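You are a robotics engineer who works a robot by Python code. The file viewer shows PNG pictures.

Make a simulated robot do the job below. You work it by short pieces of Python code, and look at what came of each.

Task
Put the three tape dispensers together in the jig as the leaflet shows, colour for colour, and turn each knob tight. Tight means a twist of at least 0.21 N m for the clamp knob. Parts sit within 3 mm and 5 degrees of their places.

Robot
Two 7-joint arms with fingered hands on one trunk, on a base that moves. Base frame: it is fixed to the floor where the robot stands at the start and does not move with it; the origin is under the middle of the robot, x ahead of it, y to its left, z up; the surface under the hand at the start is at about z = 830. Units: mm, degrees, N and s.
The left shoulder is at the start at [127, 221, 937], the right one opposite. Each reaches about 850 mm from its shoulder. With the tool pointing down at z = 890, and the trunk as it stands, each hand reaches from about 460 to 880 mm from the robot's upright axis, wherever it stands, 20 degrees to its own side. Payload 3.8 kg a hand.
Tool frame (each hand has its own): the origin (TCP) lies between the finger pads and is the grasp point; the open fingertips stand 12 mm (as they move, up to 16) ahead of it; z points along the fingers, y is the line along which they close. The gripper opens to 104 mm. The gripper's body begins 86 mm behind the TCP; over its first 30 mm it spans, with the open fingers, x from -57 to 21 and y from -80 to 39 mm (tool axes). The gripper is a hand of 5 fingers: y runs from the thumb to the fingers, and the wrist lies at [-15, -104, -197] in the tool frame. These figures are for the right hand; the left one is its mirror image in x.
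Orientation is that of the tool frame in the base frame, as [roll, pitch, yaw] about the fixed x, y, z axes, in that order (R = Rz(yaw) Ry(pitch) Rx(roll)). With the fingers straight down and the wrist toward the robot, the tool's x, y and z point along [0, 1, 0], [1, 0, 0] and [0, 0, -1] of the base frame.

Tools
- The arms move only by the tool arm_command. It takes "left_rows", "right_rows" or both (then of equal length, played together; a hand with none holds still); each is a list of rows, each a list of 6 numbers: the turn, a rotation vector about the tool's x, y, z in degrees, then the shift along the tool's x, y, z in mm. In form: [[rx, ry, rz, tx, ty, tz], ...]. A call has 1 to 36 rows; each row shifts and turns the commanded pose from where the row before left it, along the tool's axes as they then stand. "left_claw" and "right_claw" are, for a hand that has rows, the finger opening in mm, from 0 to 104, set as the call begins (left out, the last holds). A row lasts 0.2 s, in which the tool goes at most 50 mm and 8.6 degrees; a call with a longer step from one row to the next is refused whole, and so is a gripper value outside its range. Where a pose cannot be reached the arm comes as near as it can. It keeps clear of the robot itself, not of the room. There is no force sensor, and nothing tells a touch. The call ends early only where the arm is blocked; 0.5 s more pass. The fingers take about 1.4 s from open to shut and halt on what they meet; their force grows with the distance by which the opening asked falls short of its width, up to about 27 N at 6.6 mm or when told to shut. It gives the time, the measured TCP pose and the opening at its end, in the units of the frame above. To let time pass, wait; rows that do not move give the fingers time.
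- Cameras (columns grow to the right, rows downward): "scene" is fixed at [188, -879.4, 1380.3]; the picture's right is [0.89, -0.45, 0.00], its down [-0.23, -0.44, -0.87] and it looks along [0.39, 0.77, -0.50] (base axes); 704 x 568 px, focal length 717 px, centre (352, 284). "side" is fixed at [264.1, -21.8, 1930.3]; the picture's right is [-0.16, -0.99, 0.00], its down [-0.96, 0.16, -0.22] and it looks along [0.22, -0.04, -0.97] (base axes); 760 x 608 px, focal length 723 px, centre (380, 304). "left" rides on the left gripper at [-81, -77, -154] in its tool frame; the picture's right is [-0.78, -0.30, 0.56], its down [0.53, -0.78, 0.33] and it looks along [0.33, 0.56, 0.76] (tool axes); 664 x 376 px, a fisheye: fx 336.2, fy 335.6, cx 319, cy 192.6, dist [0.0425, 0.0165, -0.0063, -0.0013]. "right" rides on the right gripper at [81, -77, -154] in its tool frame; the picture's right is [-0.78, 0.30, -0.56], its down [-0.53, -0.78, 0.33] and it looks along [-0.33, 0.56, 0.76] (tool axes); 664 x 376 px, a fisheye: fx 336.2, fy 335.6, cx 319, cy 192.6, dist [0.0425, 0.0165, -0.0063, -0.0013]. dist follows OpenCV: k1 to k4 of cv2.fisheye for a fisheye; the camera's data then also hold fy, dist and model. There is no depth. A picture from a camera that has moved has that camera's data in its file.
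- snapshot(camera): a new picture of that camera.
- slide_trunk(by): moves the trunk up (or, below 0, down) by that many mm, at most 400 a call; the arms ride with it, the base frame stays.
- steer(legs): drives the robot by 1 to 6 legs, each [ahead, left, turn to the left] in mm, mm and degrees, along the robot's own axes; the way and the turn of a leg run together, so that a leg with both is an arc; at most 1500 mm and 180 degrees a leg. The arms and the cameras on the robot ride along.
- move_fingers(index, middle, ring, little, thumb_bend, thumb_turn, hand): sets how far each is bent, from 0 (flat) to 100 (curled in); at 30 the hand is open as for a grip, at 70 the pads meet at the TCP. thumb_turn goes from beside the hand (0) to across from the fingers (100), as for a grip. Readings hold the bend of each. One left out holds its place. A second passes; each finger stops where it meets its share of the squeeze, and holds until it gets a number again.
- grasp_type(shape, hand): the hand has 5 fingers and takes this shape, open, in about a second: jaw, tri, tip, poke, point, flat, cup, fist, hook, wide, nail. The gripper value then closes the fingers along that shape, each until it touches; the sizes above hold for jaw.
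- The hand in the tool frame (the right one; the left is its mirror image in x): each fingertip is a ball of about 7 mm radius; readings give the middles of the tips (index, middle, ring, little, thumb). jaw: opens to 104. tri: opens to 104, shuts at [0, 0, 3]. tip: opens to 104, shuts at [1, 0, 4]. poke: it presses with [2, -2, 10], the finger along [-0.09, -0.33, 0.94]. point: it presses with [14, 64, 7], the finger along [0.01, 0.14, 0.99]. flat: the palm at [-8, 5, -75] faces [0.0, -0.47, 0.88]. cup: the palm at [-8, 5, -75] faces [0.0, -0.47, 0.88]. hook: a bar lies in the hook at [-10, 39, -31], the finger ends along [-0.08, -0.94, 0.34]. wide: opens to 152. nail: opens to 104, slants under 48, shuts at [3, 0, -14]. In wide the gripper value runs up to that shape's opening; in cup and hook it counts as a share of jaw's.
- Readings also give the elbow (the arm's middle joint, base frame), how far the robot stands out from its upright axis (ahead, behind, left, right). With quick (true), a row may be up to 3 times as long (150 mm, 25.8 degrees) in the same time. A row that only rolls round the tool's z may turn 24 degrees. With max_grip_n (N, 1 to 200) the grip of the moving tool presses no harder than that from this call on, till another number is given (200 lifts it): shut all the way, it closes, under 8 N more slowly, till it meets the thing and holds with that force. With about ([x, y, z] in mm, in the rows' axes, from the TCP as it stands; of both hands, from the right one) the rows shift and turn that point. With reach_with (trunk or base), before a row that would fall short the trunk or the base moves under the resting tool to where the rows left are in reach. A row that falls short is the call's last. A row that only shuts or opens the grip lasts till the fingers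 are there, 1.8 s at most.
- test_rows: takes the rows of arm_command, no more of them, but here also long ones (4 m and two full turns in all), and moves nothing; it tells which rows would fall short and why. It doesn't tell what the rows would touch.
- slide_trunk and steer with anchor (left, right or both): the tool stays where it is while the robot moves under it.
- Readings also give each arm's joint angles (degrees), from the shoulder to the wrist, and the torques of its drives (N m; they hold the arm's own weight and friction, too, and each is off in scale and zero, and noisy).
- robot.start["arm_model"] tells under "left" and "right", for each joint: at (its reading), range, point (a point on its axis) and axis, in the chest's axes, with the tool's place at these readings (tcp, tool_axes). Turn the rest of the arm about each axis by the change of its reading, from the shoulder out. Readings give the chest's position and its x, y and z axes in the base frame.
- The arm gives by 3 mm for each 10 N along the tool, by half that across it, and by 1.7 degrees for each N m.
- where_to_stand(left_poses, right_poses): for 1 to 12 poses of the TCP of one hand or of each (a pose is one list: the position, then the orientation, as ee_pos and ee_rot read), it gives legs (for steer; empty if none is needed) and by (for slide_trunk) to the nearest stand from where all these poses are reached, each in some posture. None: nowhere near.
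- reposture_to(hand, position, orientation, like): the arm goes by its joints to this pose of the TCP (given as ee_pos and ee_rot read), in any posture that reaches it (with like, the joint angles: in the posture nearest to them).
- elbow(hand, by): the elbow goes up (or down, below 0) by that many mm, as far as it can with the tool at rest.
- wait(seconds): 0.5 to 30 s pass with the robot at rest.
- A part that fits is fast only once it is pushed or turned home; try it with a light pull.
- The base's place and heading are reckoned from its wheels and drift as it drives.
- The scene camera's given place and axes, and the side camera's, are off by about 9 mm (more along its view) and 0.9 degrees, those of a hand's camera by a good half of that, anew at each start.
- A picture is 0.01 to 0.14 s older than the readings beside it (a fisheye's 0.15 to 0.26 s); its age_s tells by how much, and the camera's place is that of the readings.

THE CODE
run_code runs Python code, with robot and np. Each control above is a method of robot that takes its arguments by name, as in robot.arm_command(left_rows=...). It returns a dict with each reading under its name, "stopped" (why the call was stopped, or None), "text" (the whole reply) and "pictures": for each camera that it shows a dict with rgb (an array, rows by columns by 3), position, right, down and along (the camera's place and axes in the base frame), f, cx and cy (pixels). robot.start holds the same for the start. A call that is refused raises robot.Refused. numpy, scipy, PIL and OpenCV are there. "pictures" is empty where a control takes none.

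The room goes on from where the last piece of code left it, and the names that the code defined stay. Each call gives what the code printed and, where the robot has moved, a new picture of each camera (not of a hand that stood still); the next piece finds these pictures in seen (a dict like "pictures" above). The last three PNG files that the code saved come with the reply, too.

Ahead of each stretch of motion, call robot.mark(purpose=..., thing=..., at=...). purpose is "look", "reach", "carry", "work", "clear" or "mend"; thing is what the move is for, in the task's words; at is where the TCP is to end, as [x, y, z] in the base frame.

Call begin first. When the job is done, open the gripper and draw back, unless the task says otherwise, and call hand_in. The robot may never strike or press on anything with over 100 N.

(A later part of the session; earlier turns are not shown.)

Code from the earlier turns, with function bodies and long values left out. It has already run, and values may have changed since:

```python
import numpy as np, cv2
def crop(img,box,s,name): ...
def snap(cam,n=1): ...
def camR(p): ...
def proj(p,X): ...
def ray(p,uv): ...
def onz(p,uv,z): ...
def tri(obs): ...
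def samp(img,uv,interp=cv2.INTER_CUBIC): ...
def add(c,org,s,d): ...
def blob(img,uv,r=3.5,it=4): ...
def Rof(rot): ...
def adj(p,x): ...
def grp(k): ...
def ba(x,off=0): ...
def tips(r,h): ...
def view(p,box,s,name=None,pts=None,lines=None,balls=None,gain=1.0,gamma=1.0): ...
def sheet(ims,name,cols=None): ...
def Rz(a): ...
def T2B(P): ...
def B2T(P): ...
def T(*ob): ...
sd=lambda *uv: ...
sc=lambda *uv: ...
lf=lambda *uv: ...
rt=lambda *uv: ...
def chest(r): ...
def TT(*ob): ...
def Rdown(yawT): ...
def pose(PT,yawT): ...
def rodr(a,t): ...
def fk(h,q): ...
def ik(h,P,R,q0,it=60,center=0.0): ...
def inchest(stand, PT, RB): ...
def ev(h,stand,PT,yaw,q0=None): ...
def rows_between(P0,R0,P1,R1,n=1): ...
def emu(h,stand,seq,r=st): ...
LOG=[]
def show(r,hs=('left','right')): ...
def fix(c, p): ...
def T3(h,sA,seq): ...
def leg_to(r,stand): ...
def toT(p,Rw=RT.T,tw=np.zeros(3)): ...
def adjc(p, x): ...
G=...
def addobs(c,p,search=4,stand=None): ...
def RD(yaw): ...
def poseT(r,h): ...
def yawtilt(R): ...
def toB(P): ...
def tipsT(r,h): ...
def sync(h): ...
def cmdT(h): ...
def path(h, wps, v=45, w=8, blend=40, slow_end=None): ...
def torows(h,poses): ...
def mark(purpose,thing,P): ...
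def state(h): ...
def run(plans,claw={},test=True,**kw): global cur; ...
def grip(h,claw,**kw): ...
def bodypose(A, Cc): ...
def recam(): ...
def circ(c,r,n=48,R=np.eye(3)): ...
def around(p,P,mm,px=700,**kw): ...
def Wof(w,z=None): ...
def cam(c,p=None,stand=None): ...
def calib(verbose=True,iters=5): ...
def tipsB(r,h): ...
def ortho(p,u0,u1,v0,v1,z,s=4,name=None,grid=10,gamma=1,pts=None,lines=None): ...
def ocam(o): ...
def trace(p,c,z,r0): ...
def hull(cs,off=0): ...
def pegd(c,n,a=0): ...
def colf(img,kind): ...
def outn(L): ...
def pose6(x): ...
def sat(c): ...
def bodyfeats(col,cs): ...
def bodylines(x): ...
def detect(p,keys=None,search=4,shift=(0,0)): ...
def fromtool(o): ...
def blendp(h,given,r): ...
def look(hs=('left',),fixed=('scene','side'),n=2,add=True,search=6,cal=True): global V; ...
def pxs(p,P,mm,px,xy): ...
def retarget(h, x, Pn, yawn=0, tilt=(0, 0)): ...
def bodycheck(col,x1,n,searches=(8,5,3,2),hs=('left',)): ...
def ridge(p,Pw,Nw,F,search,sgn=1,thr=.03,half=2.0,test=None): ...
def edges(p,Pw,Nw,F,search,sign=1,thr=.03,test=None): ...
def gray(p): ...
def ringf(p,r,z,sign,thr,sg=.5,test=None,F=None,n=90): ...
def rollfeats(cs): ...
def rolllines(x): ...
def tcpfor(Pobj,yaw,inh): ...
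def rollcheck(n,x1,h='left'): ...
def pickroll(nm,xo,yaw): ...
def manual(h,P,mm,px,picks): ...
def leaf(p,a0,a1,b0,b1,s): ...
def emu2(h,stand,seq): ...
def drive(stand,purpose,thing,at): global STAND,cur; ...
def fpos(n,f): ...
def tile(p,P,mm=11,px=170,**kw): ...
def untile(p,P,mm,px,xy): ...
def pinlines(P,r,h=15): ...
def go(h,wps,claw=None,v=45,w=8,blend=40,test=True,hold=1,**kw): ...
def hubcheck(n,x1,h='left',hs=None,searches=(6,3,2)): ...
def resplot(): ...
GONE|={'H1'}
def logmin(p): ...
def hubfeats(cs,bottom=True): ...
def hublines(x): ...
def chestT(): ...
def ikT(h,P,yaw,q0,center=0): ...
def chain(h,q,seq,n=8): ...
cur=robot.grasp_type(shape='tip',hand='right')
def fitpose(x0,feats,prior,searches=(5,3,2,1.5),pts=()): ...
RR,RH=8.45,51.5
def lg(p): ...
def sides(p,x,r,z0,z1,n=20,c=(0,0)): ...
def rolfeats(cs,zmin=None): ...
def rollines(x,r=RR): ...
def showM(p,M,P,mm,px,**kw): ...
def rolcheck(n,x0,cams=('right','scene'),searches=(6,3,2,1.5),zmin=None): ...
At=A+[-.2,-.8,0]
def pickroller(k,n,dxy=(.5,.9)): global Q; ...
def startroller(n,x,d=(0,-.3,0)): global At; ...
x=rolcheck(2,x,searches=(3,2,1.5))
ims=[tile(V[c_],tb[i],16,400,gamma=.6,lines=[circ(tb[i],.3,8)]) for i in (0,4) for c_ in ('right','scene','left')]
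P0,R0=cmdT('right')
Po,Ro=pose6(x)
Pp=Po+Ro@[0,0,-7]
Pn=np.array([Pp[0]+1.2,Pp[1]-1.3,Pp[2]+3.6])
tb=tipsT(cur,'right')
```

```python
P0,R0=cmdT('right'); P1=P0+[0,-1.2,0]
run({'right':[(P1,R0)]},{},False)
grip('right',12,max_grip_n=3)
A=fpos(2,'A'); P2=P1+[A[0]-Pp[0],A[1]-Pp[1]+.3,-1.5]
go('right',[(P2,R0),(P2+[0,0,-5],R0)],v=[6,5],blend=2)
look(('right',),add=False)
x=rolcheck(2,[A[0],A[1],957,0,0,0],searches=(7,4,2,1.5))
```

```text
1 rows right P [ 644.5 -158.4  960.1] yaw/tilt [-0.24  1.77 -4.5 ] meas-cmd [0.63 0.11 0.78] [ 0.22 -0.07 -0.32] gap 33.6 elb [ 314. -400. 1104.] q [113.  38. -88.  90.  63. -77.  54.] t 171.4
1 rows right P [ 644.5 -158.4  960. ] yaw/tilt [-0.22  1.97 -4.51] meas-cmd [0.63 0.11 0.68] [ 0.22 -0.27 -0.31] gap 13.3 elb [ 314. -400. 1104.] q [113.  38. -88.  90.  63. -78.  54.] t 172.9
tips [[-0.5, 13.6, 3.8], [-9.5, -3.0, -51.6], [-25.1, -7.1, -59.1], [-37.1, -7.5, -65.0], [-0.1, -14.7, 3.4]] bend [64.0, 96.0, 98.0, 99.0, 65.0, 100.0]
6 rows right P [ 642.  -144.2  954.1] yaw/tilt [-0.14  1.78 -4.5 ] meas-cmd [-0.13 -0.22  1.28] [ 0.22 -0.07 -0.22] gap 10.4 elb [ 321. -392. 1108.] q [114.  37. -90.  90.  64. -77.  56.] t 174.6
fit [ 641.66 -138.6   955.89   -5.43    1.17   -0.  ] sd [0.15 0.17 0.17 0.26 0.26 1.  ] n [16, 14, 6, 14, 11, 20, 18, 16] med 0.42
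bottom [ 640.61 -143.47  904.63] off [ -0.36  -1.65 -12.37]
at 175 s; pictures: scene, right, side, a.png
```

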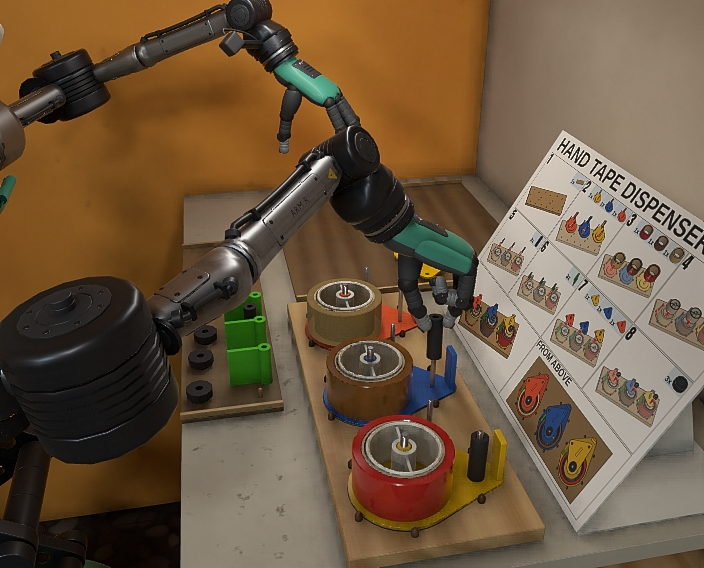

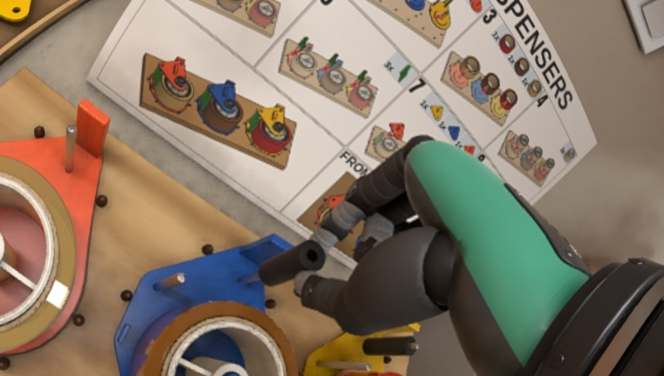

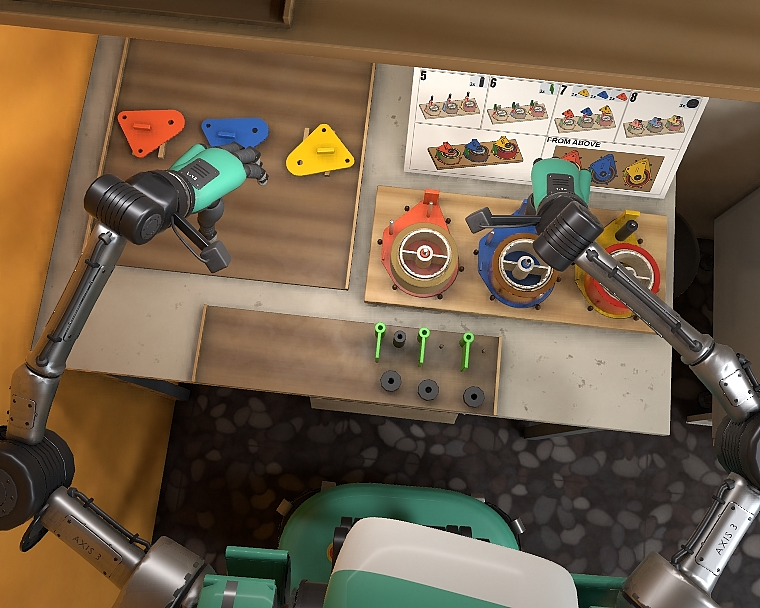

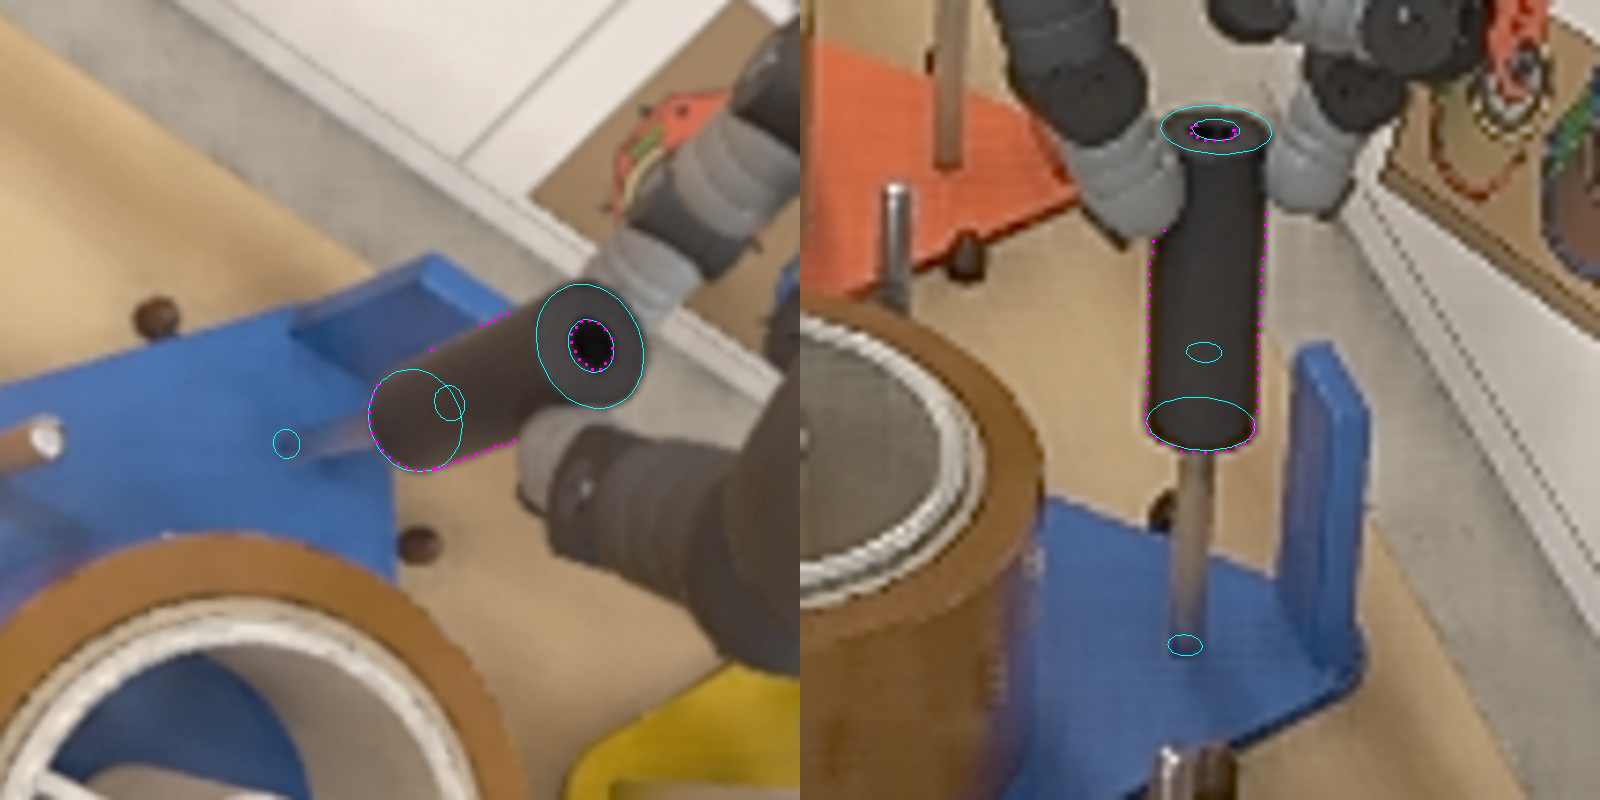

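```python
P0,R0=cmdT('right'); P1=P0+[-.3,-3,-5]; Pl=P0+[-.3,-3,924.5-x[2]]
mark('carry','roller',Pl)
go('right',[(P1,R0),(Pl,R0)],v=[7,14],blend=3,hold=0)
mark('clear','roller',Pl+[0,0,45])
run({'right':[cmdT('right')]},{'right':32},False)
go('right',[(Pl+[0,0,25],R0),(Pl+[-25,25,55],0)],v=30,blend=12,hold=1)
look(('right',))
A=fpos(2,'A'); x,M=fitpose([A[0],A[1],860+RH,0,0,0],rolfeats([V['right'],V['scene']]),np.array([4,4,4,4,4,1]),searches=(3,2))
sheet([showM(V[c_],M,x[:3]-[0,0,20],50,700,lines=rollines(x),gamma=.7) for c_ in ('right','scene')],'a.png')
```

```text
4 rows right P [ 641.8 -147.5  921.9] yaw/tilt [-0.32  1.96 -4.61] meas-cmd [-0.04 -0.5   0.47] [ 0.12 -0.27 -0.41] gap 9.5 elb [ 318. -396. 1088.] q [111.  38. -91.  91.  61. -75.  58.] t 175.8
1 rows right P [ 642.2 -147.4  921.6] yaw/tilt [-0.32  1.96 -4.61] meas-cmd [ 0.34 -0.39  0.17] [ 0.12 -0.27 -0.41] gap 32.7 elb [ 318. -396. 1088.] q [111.  38. -91.  91.  61. -75.  58.] t 177.5
5 rows right P [ 615.9 -122.5  976.1] yaw/tilt [-0.08 -0.1  -0.2 ] meas-cmd [-0.93 -0.51 -0.33] [-0.2   0.1  -0.08] gap 32.9 elb [ 319. -394. 1112.] q [115.  38. -87.  93.  68. -80.  59.] t 178.9
obs right 8 median px err [-0.34  0.99]
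rms 1.07 E [-1.13  5.65  5.57 -0.59  0.09 -0.36] [-0.31 -2.18  0.5   0.46  0.29 -0.21] z 5.79 W [ 0.25 -1.84  0.05] sd 1.0700145302788746 [0.52 0.76 0.07] last n [-0.44  0.44  0.67  0.23  0.05  0.07]
fit [ 641.55 -141.96  911.17   -0.37   -0.53   -0.  ] sd [0.26 0.39 0.23 0.55 0.39 1.  ] n [2, 20, 15, 16, 7, 20, 20, 16] med 0.24
at 179 s; pictures: scene, right, side, a.png
```

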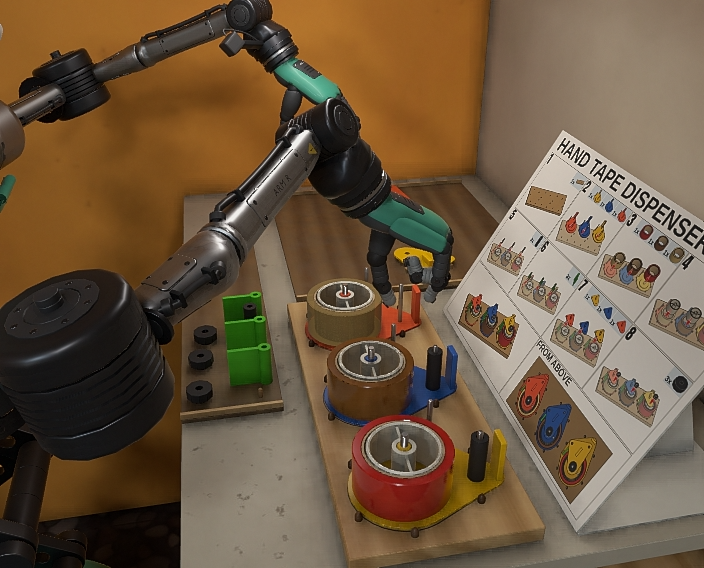

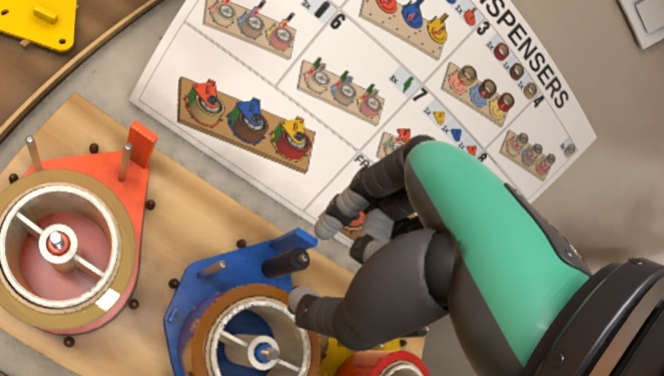

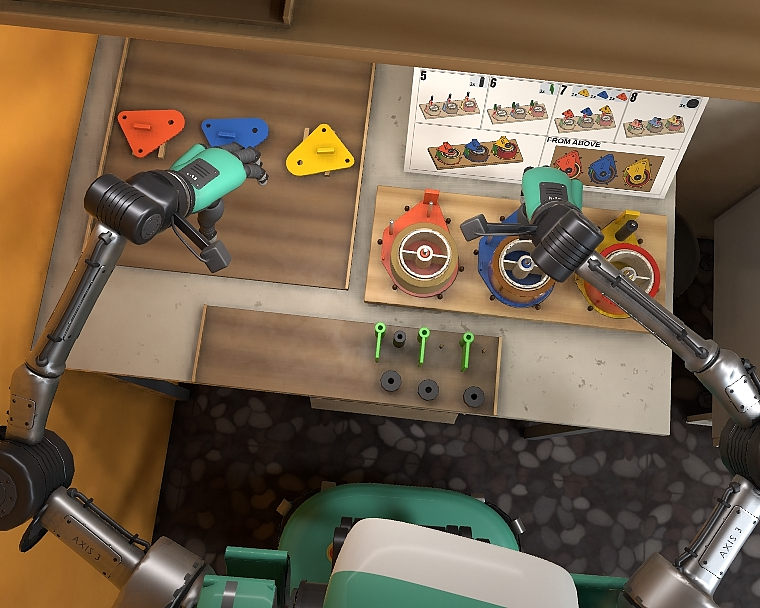

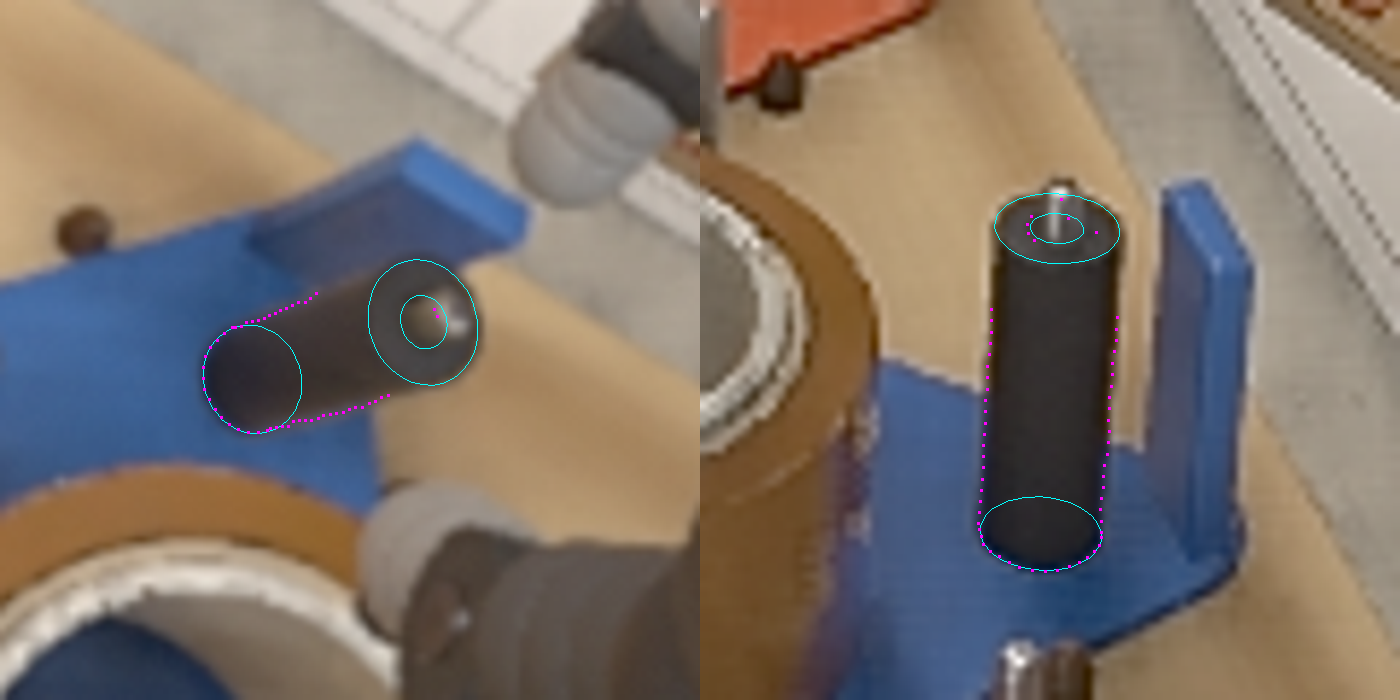

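```python
Pr=G['X']['R1'].copy(); print(Pr)
mark('reach','roller',[Pr[0],Pr[1],890])
cur=robot.grasp_type(shape='tri',hand='right'); LOG.append(cur); print(cur['right_fingertips'],cur['right_bend'],cur['right_finger_gap'])
go('right',[([Pr[0]+5,Pr[1]-5,965],0),([Pr[0]+.7,Pr[1],915],0)],claw=34,v=[48,25],blend=30)
print(cur['right_fingertips'],cur['right_bend'],cur['right_finger_gap'])
look(('right','left'))
L=[circ(Pr,8.45),circ(Pr,3.7),circ(Pr-[0,0,RH],8.45)]; tb=tipsT(cur,'right')
sheet([around(V['right'],Pr,60,800,lines=L,balls=tb,gamma=.7),around(V['scene'],Pr,60,800,lines=L,balls=tb,gamma=.7)],'a.png')
```

```text
[439.14  31.84 893.6 ]
[[8.2, 59.2, 2.9], [-9.1, 53.9, 3.3], [-25.1, -6.5, -54.5], [-36.2, -8.4, -62.1], [-0.6, -59.0, 1.6]] [30.0, 34.0, 95.0, 96.0, 35.0, 98.0] 94.7
9 rows right P [440.   32.5 916.4] yaw/tilt [-0.08 -0.1  -0.2 ] meas-cmd [0.19 0.69 1.39] [-0.2   0.1  -0.08] gap 33.8 elb [ 351. -311. 1115.] q [113.  19. -91. 115.  62. -94.  97.] t 182.2
[[8.1, 24.1, 3.4], [-8.6, 24.6, 4.3], [-25.1, -6.5, -54.5], [-36.1, -9.3, -62.6], [0.3, -25.2, 2.9]] [57.0, 57.0, 95.0, 96.0, 57.0, 100.0] 33.8
code5:22: RuntimeWarning: invalid value encountered in scalar divide
  uv=uv+[(w*X).sum()/w.sum(),(w*Y).sum()/w.sum()]
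obs right 6 median px err [ 1.34 -1.41]
obs left 11 median px err [-0.76 -0.22]
rms 1.06 E [-1.12  5.66  5.6  -0.58  0.09 -0.35] [-0.47 -2.09  0.4   0.46  0.31 -0.18] z 5.78 W [ 0.17 -2.09  0.07] sd 1.06946381514615 [0.51 0.75 0.07] last n [ 0.48  0.13 -0.15  0.01  0.03  0.03]
at 182 s; pictures: scene, right, side, a.png
```

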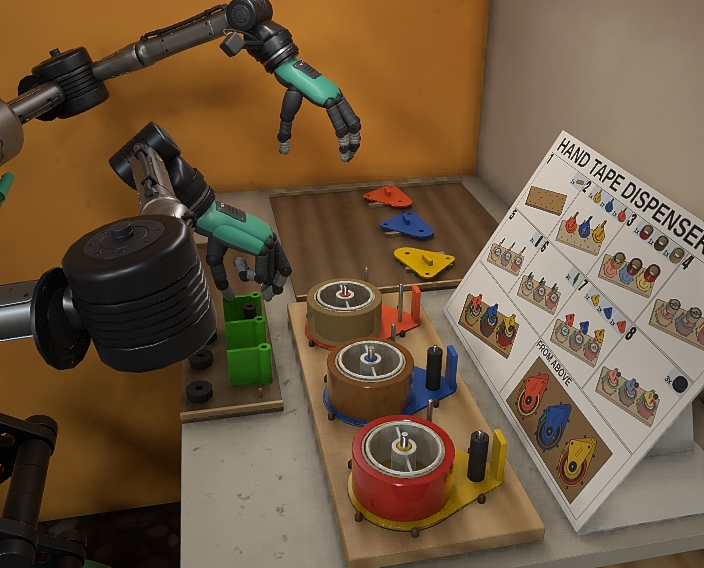

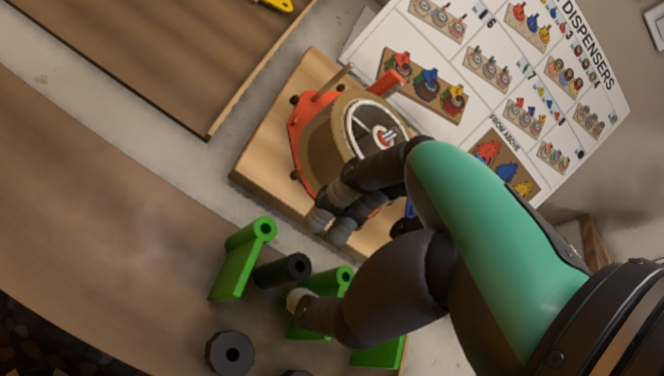

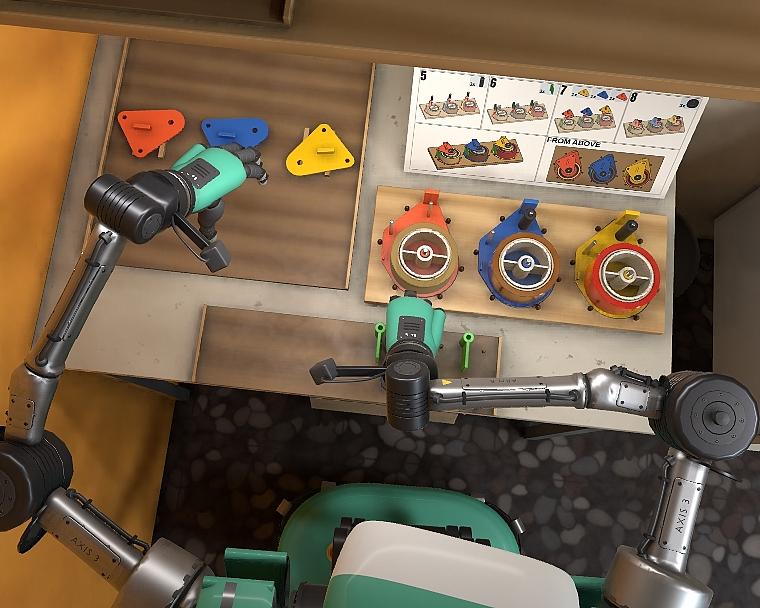

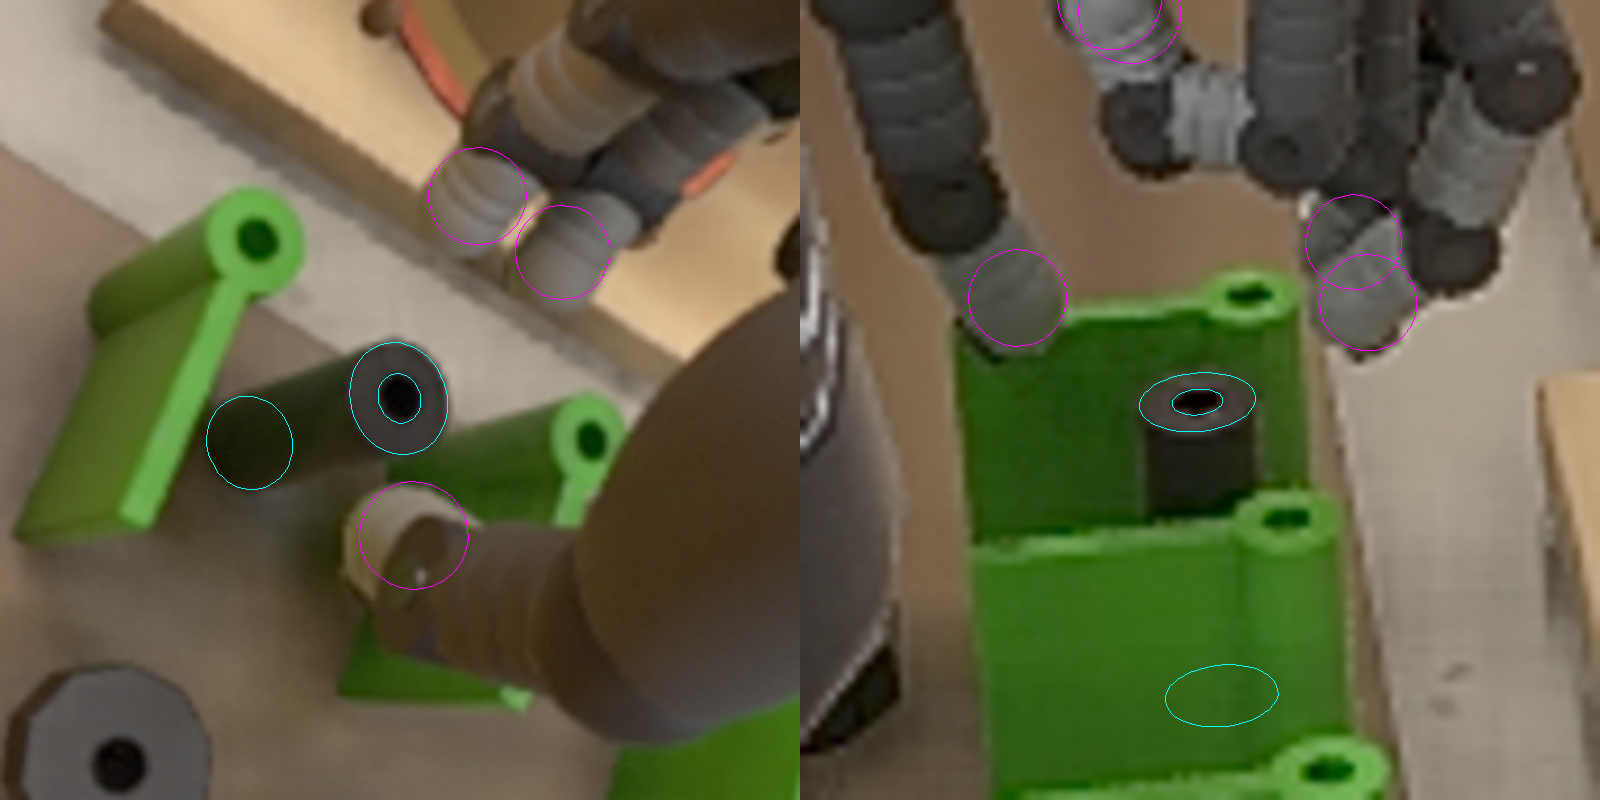

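```python
Pg=np.array([Pr[0],Pr[1]-.2,890.5])
go('right',[(Pg,0)],v=14,hold=0); grip('right',9,max_grip_n=7); GONE.add('R1')
A=fpos(1,'A'); Ph=A+[0,0,RH+8]-(Pr-Pg)+[1,.3,0]
mark('carry','roller',Ph-[0,0,55])
go('right',[(Pg+[0,0,108],0),(Ph+[0,0,22],0),(Ph,0)],v=[35,45,18],blend=[35,15])
print(cur['right_fingertips'])
look(('right','left')); Q=A+[0,0,RH+8]
x=rolcheck(1,[Q[0],Q[1],Q[2],0,0,0])
```

```text
3 rows right P [439.9  31.  891.7] yaw/tilt [-0.06 -0.1  -0.2 ] meas-cmd [ 0.8  -0.65  1.18] [-0.2   0.1  -0.06] gap 33.8 elb [ 352. -309. 1100.] q [111.  20. -93. 116.  59. -92.  98.] t 183.0
1 rows right P [440.2  31.4 892.5] yaw/tilt [-0.06 -0.1  -0.2 ] meas-cmd [ 1.1  -0.26  1.98] [-0.2   0.1  -0.06] gap 14.9 elb [ 352. -309. 1100.] q [111.  20. -93. 116.  59. -92.  98.] t 184.3
tips [[8.8, 12.5, 3.9], [-9.7, 13.8, 4.0], [-25.1, -6.5, -56.7], [-37.4, -8.2, -63.3], [-0.1, -14.0, 2.3]] bend [66.0, 65.0, 96.0, 97.0, 64.0, 100.0]
11 rows right P [642.1   8.  974. ] yaw/tilt [-0.06  0.    0.1 ] meas-cmd [ 0.06 -0.34  0.58] [ 0.1  -0.   -0.06] gap 11.3 elb [ 354. -274. 1116.] q [115.  13. -87.  71.  66. -80.  62.] t 187.0
[[7.9, 10.8, 3.4], [-9.0, 14.0, 3.3], [-24.9, -5.7, -66.1], [-37.3, -6.2, -70.7], [0.1, -12.9, 2.8]]
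obs right 8 median px err [-0.64  0.09]
obs left 12 median px err [1.   0.41]
rms 1.05 E [-1.08  5.64  5.62 -0.59  0.08 -0.36] [-0.49 -2.09  0.48  0.46  0.3  -0.19] z 5.71 W [ 0.27 -1.98  0.06] sd 1.0682077999243507 [0.51 0.73 0.07] last n [-0.28 -0.44  0.7   0.02 -0.09 -0.  ]
fit [643.06   7.36 975.91  -2.05   2.18   0.  ] sd [0.16 0.18 0.18 0.28 0.26 1.  ] n [16, 7, 20, 16, 15, 20, 20, 16] med 0.39
bottom [641.1    5.52 924.48] off [ 0.07 -2.7   7.48]
at 187 s; pictures: scene, right, side, a.png
```

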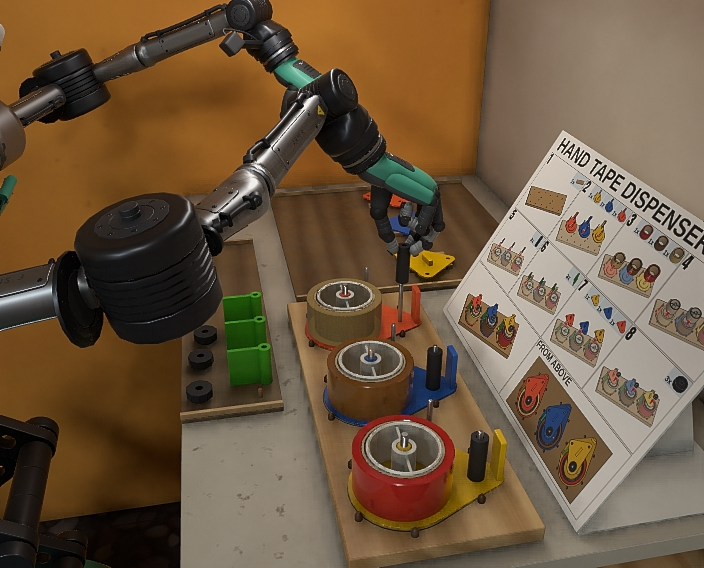

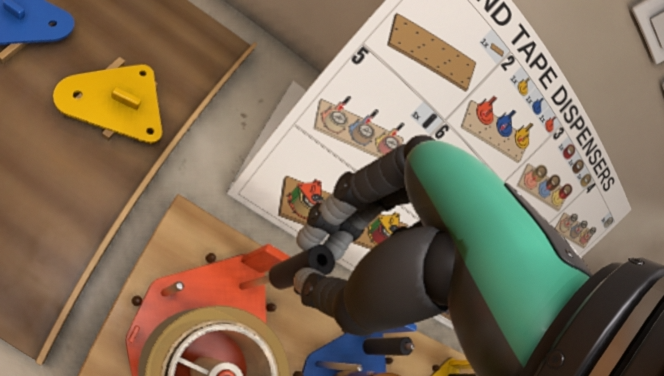

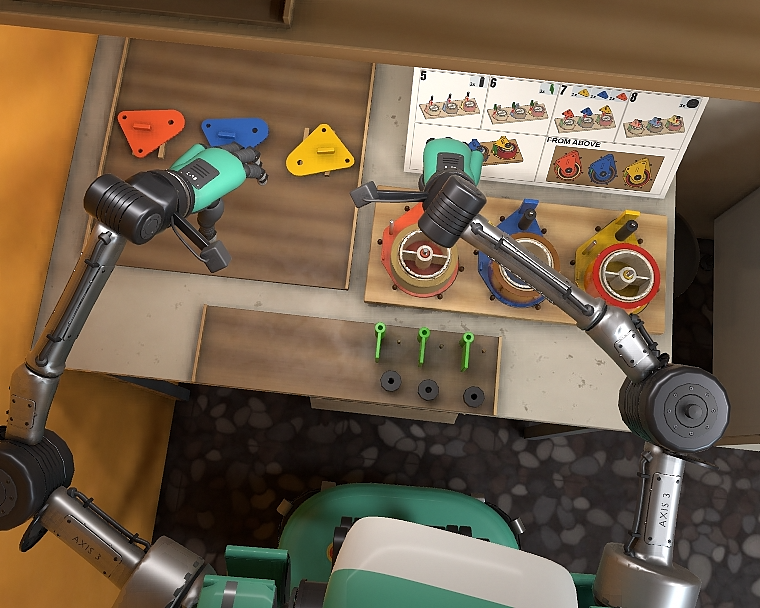

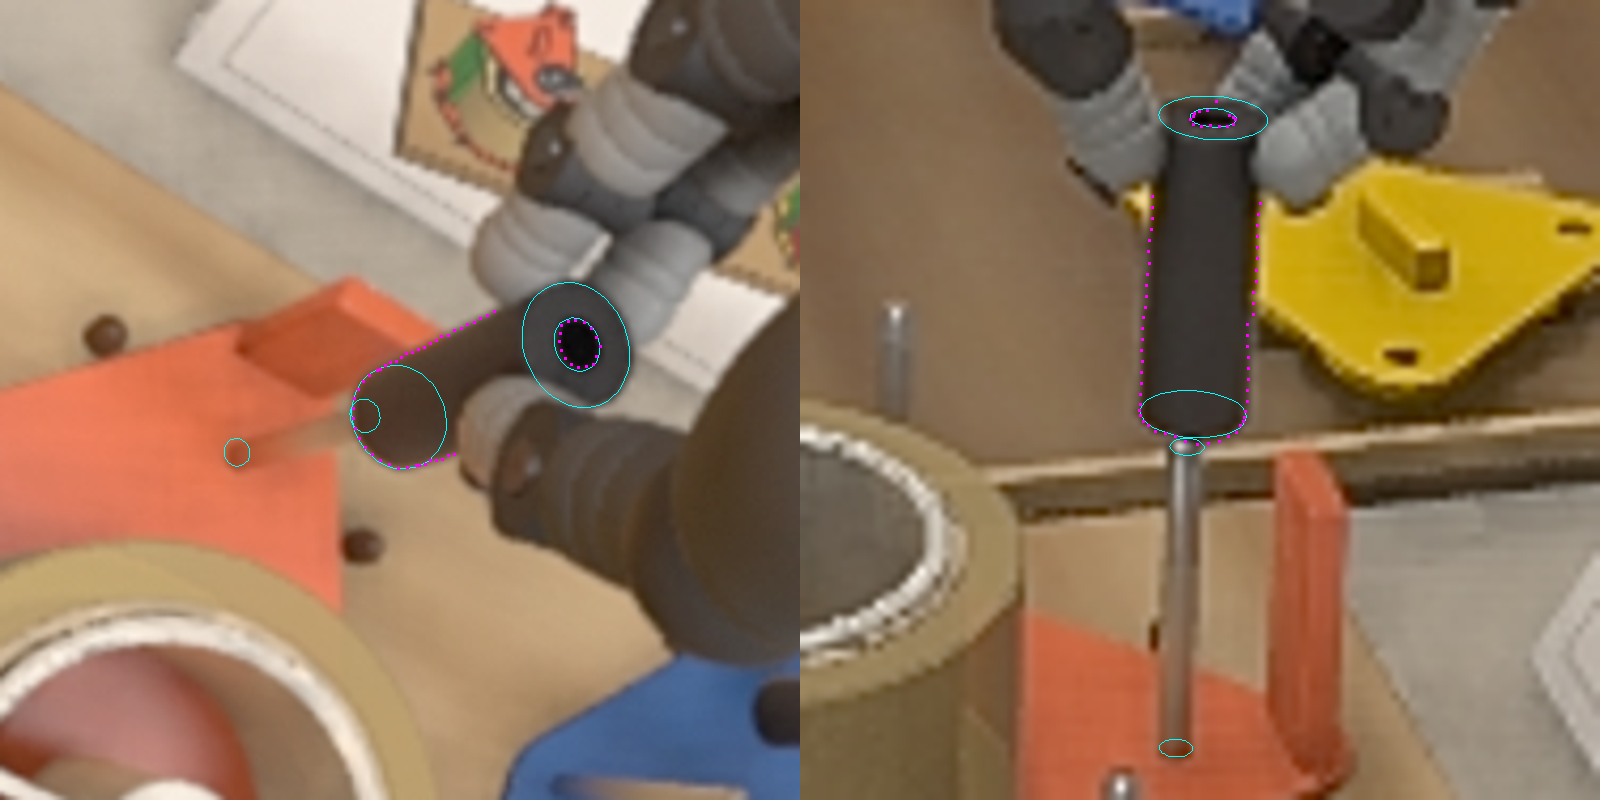

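```python
x=startroller(1,x,d=(-.2,-.2,0))
```

```text
6 rows right P [639.6  10.1 959.2] yaw/tilt [-0.05  2.3   1.9 ] meas-cmd [-0.4   1.08  0.28] [-0.15 -0.12 -0.  ] gap 11.3 elb [ 352. -288. 1109.] q [113.  15. -88.  76.  63. -77.  66.] t 188.3
obs right 8 median px err [-0.92  0.64]
rms 1.04 E [-1.08  5.64  5.61 -0.58  0.08 -0.36] [-0.47 -2.11  0.43  0.46  0.31 -0.18] z 5.7 W [ 0.29 -1.85  0.05] sd 1.0674922897424175 [0.51 0.72 0.07] last n [ 0.31 -0.07 -0.24 -0.    0.1   0.18]
fit [641.01   7.69 961.59   0.05   0.51   0.  ] sd [0.2  0.19 0.26 0.32 0.31 1.  ] n [16, 7, 20, 16, 13, 20, 20, 16] med 0.55
bottom [640.55   7.73 910.1 ] off [-0.47 -0.49 -6.9 ]
at 188 s; pictures: scene, right, side, a.png
```

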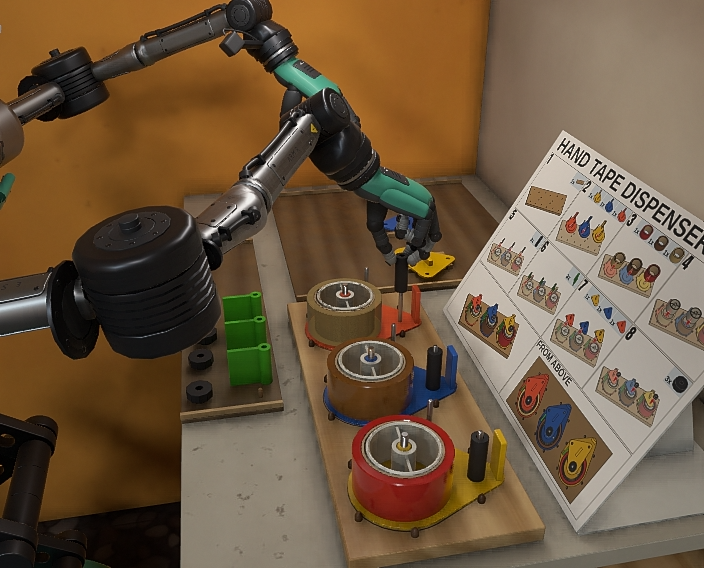

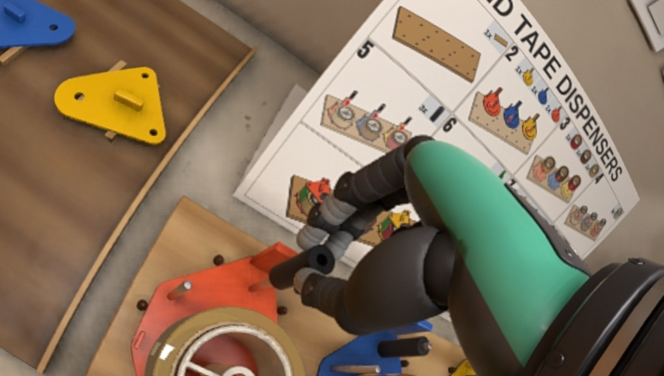

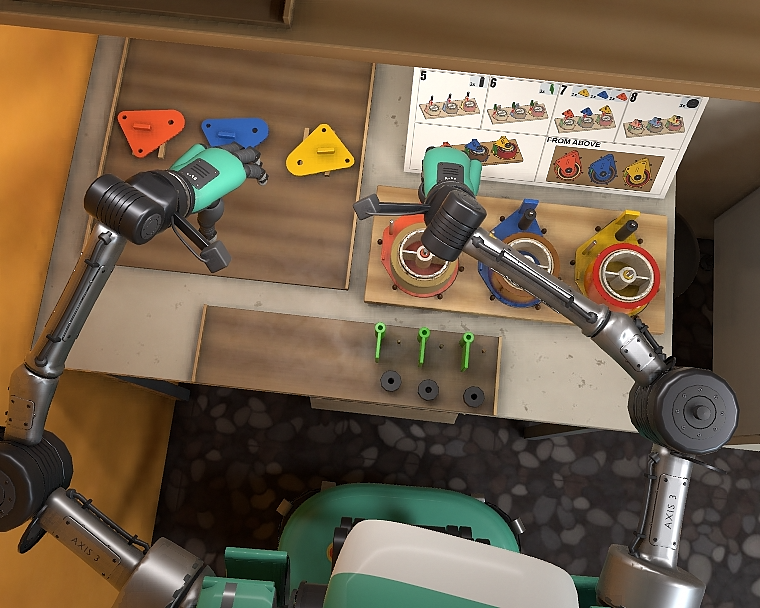

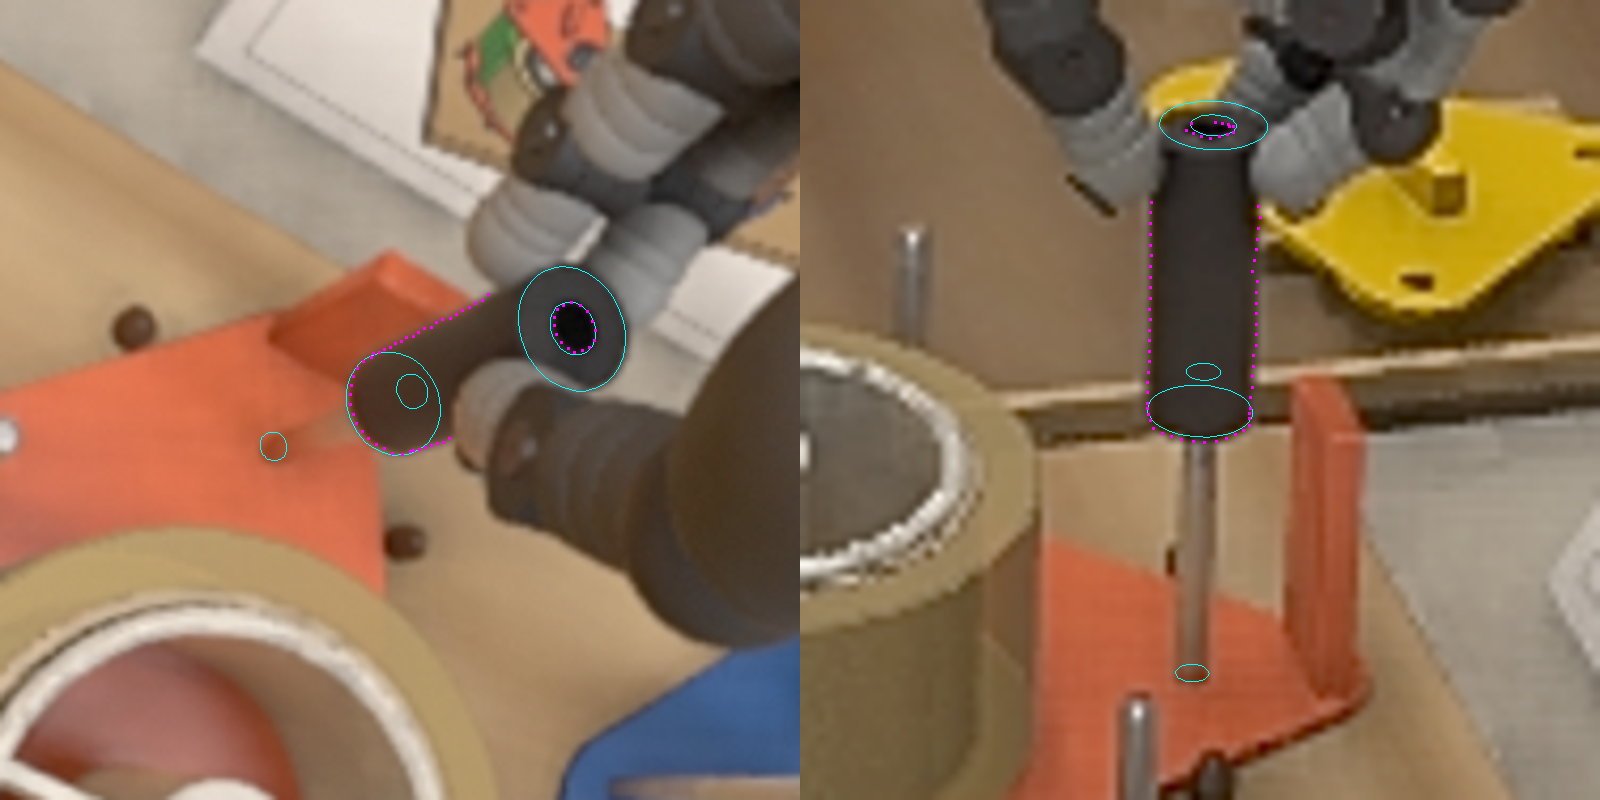

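```python
P0,R0=cmdT('right'); Pl=P0+[0,0,924.3-x[2]]
go('right',[(Pl,R0)],v=14,hold=0)
mark('clear','roller',Pl+[0,0,45])
run({'right':[cmdT('right')]},{'right':30},False)
Pf=G['X']['F1'].copy(); print(Pf); Pg=Pf+[-24,0,-1.5]
mark('reach','flap',Pg)
go('right',[(Pl+[0,0,45],R0),([Pg[0]+5,Pg[1],962],85),([Pg[0],Pg[1],914],90)],claw=24,v=[30,48,25],blend=[22,28])
print(cur['right_fingertips'])
look(('right','left'))
def flaplines(x):
    P,R=pose6(np.array(x,float)); pl=np.array([[-7.7,2.25,0],[-45,2.25,0],[-45,-2.25,0],[-7.7,-2.25,0]])
    return [L@R.T+P for L in (circ([0,0,0],8),circ([0,0,0],3.6),circ([0,0,-RH],8),pl,pl-[0,0,RH])]
xf=[*Pf,0,0,0]; tb=tipsT(cur,'right')[[0,1,4]]
sheet([around(V[c_],Pf-[20,0,15],55,600,lines=flaplines(xf),balls=tb,gamma=.7) for c_ in ('right','scene','left')],'a.png')
A=fpos(1,'A'); x,M=fitpose([A[0],A[1],860+RH,0,0,0],rolfeats([V['left'],V['scene'],V['side']]),np.array([4,4,4,4,4,1]),searches=(3,2))
sheet([showM(V[c_],M,x[:3]-[0,0,20],50,500,lines=rollines(x),gamma=.7) for c_ in ('left','scene','side')],'b.png')
```

```text
4 rows right P [640.2  10.  920.9] yaw/tilt [-0.16  2.3   1.89] meas-cmd [ 0.17  0.93 -0.72] [-0.15 -0.12 -0.1 ] gap 11.3 elb [ 357. -289. 1090.] q [109.  16. -90.  77.  60. -75.  68.] t 189.5
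1 rows right P [640.   10.2 921.4] yaw/tilt [-0.06  2.3   1.9 ] meas-cmd [-0.01  1.19 -0.22] [-0.15 -0.12 -0.  ] gap 28.9 elb [ 357. -289. 1090.] q [109.  16. -90.  77.  60. -75.  68.] t 191.2
[449.25  61.83 893.59]
17 rows right P [424.3  61.9 913.7] yaw/tilt [89.81 -0.3   0.1 ] meas-cmd [-0.98  0.06 -0.3 ] [ 0.1   0.3  -0.19] gap 24.0 elb [ 345. -351. 1046.] q [100.  28. -78. 104.  97. -64. -13.] t 194.8
[[8.5, 18.7, 5.1], [-9.6, 19.6, 3.8], [-25.9, -7.2, -55.1], [-37.4, -8.1, -61.3], [0.0, -18.9, 3.0]]
obs right 1 median px err [-4.33  2.73]
obs left 10 median px err [0.67 0.21]
rms 1.04 E [-1.    5.42  5.62 -0.59  0.08 -0.36] [-0.15 -2.07  0.62  0.47  0.31 -0.19] z 5.72 W [ 0.23 -1.45  0.04] sd 1.064146359874859 [0.47 0.69 0.07] last n [ 0.02 -0.26 -0.52 -0.01 -0.12 -0.02]
fit [640.12   7.51 911.28  -0.    -0.6   -0.  ] sd [0.24 0.3  0.22 0.47 0.39 1.  ] n [3, 20, 20, 16, 7, 20, 20, 16, 13, 20, 19, 16] med 0.28
at 195 s; pictures: scene, right, side, a.png, b.png
```

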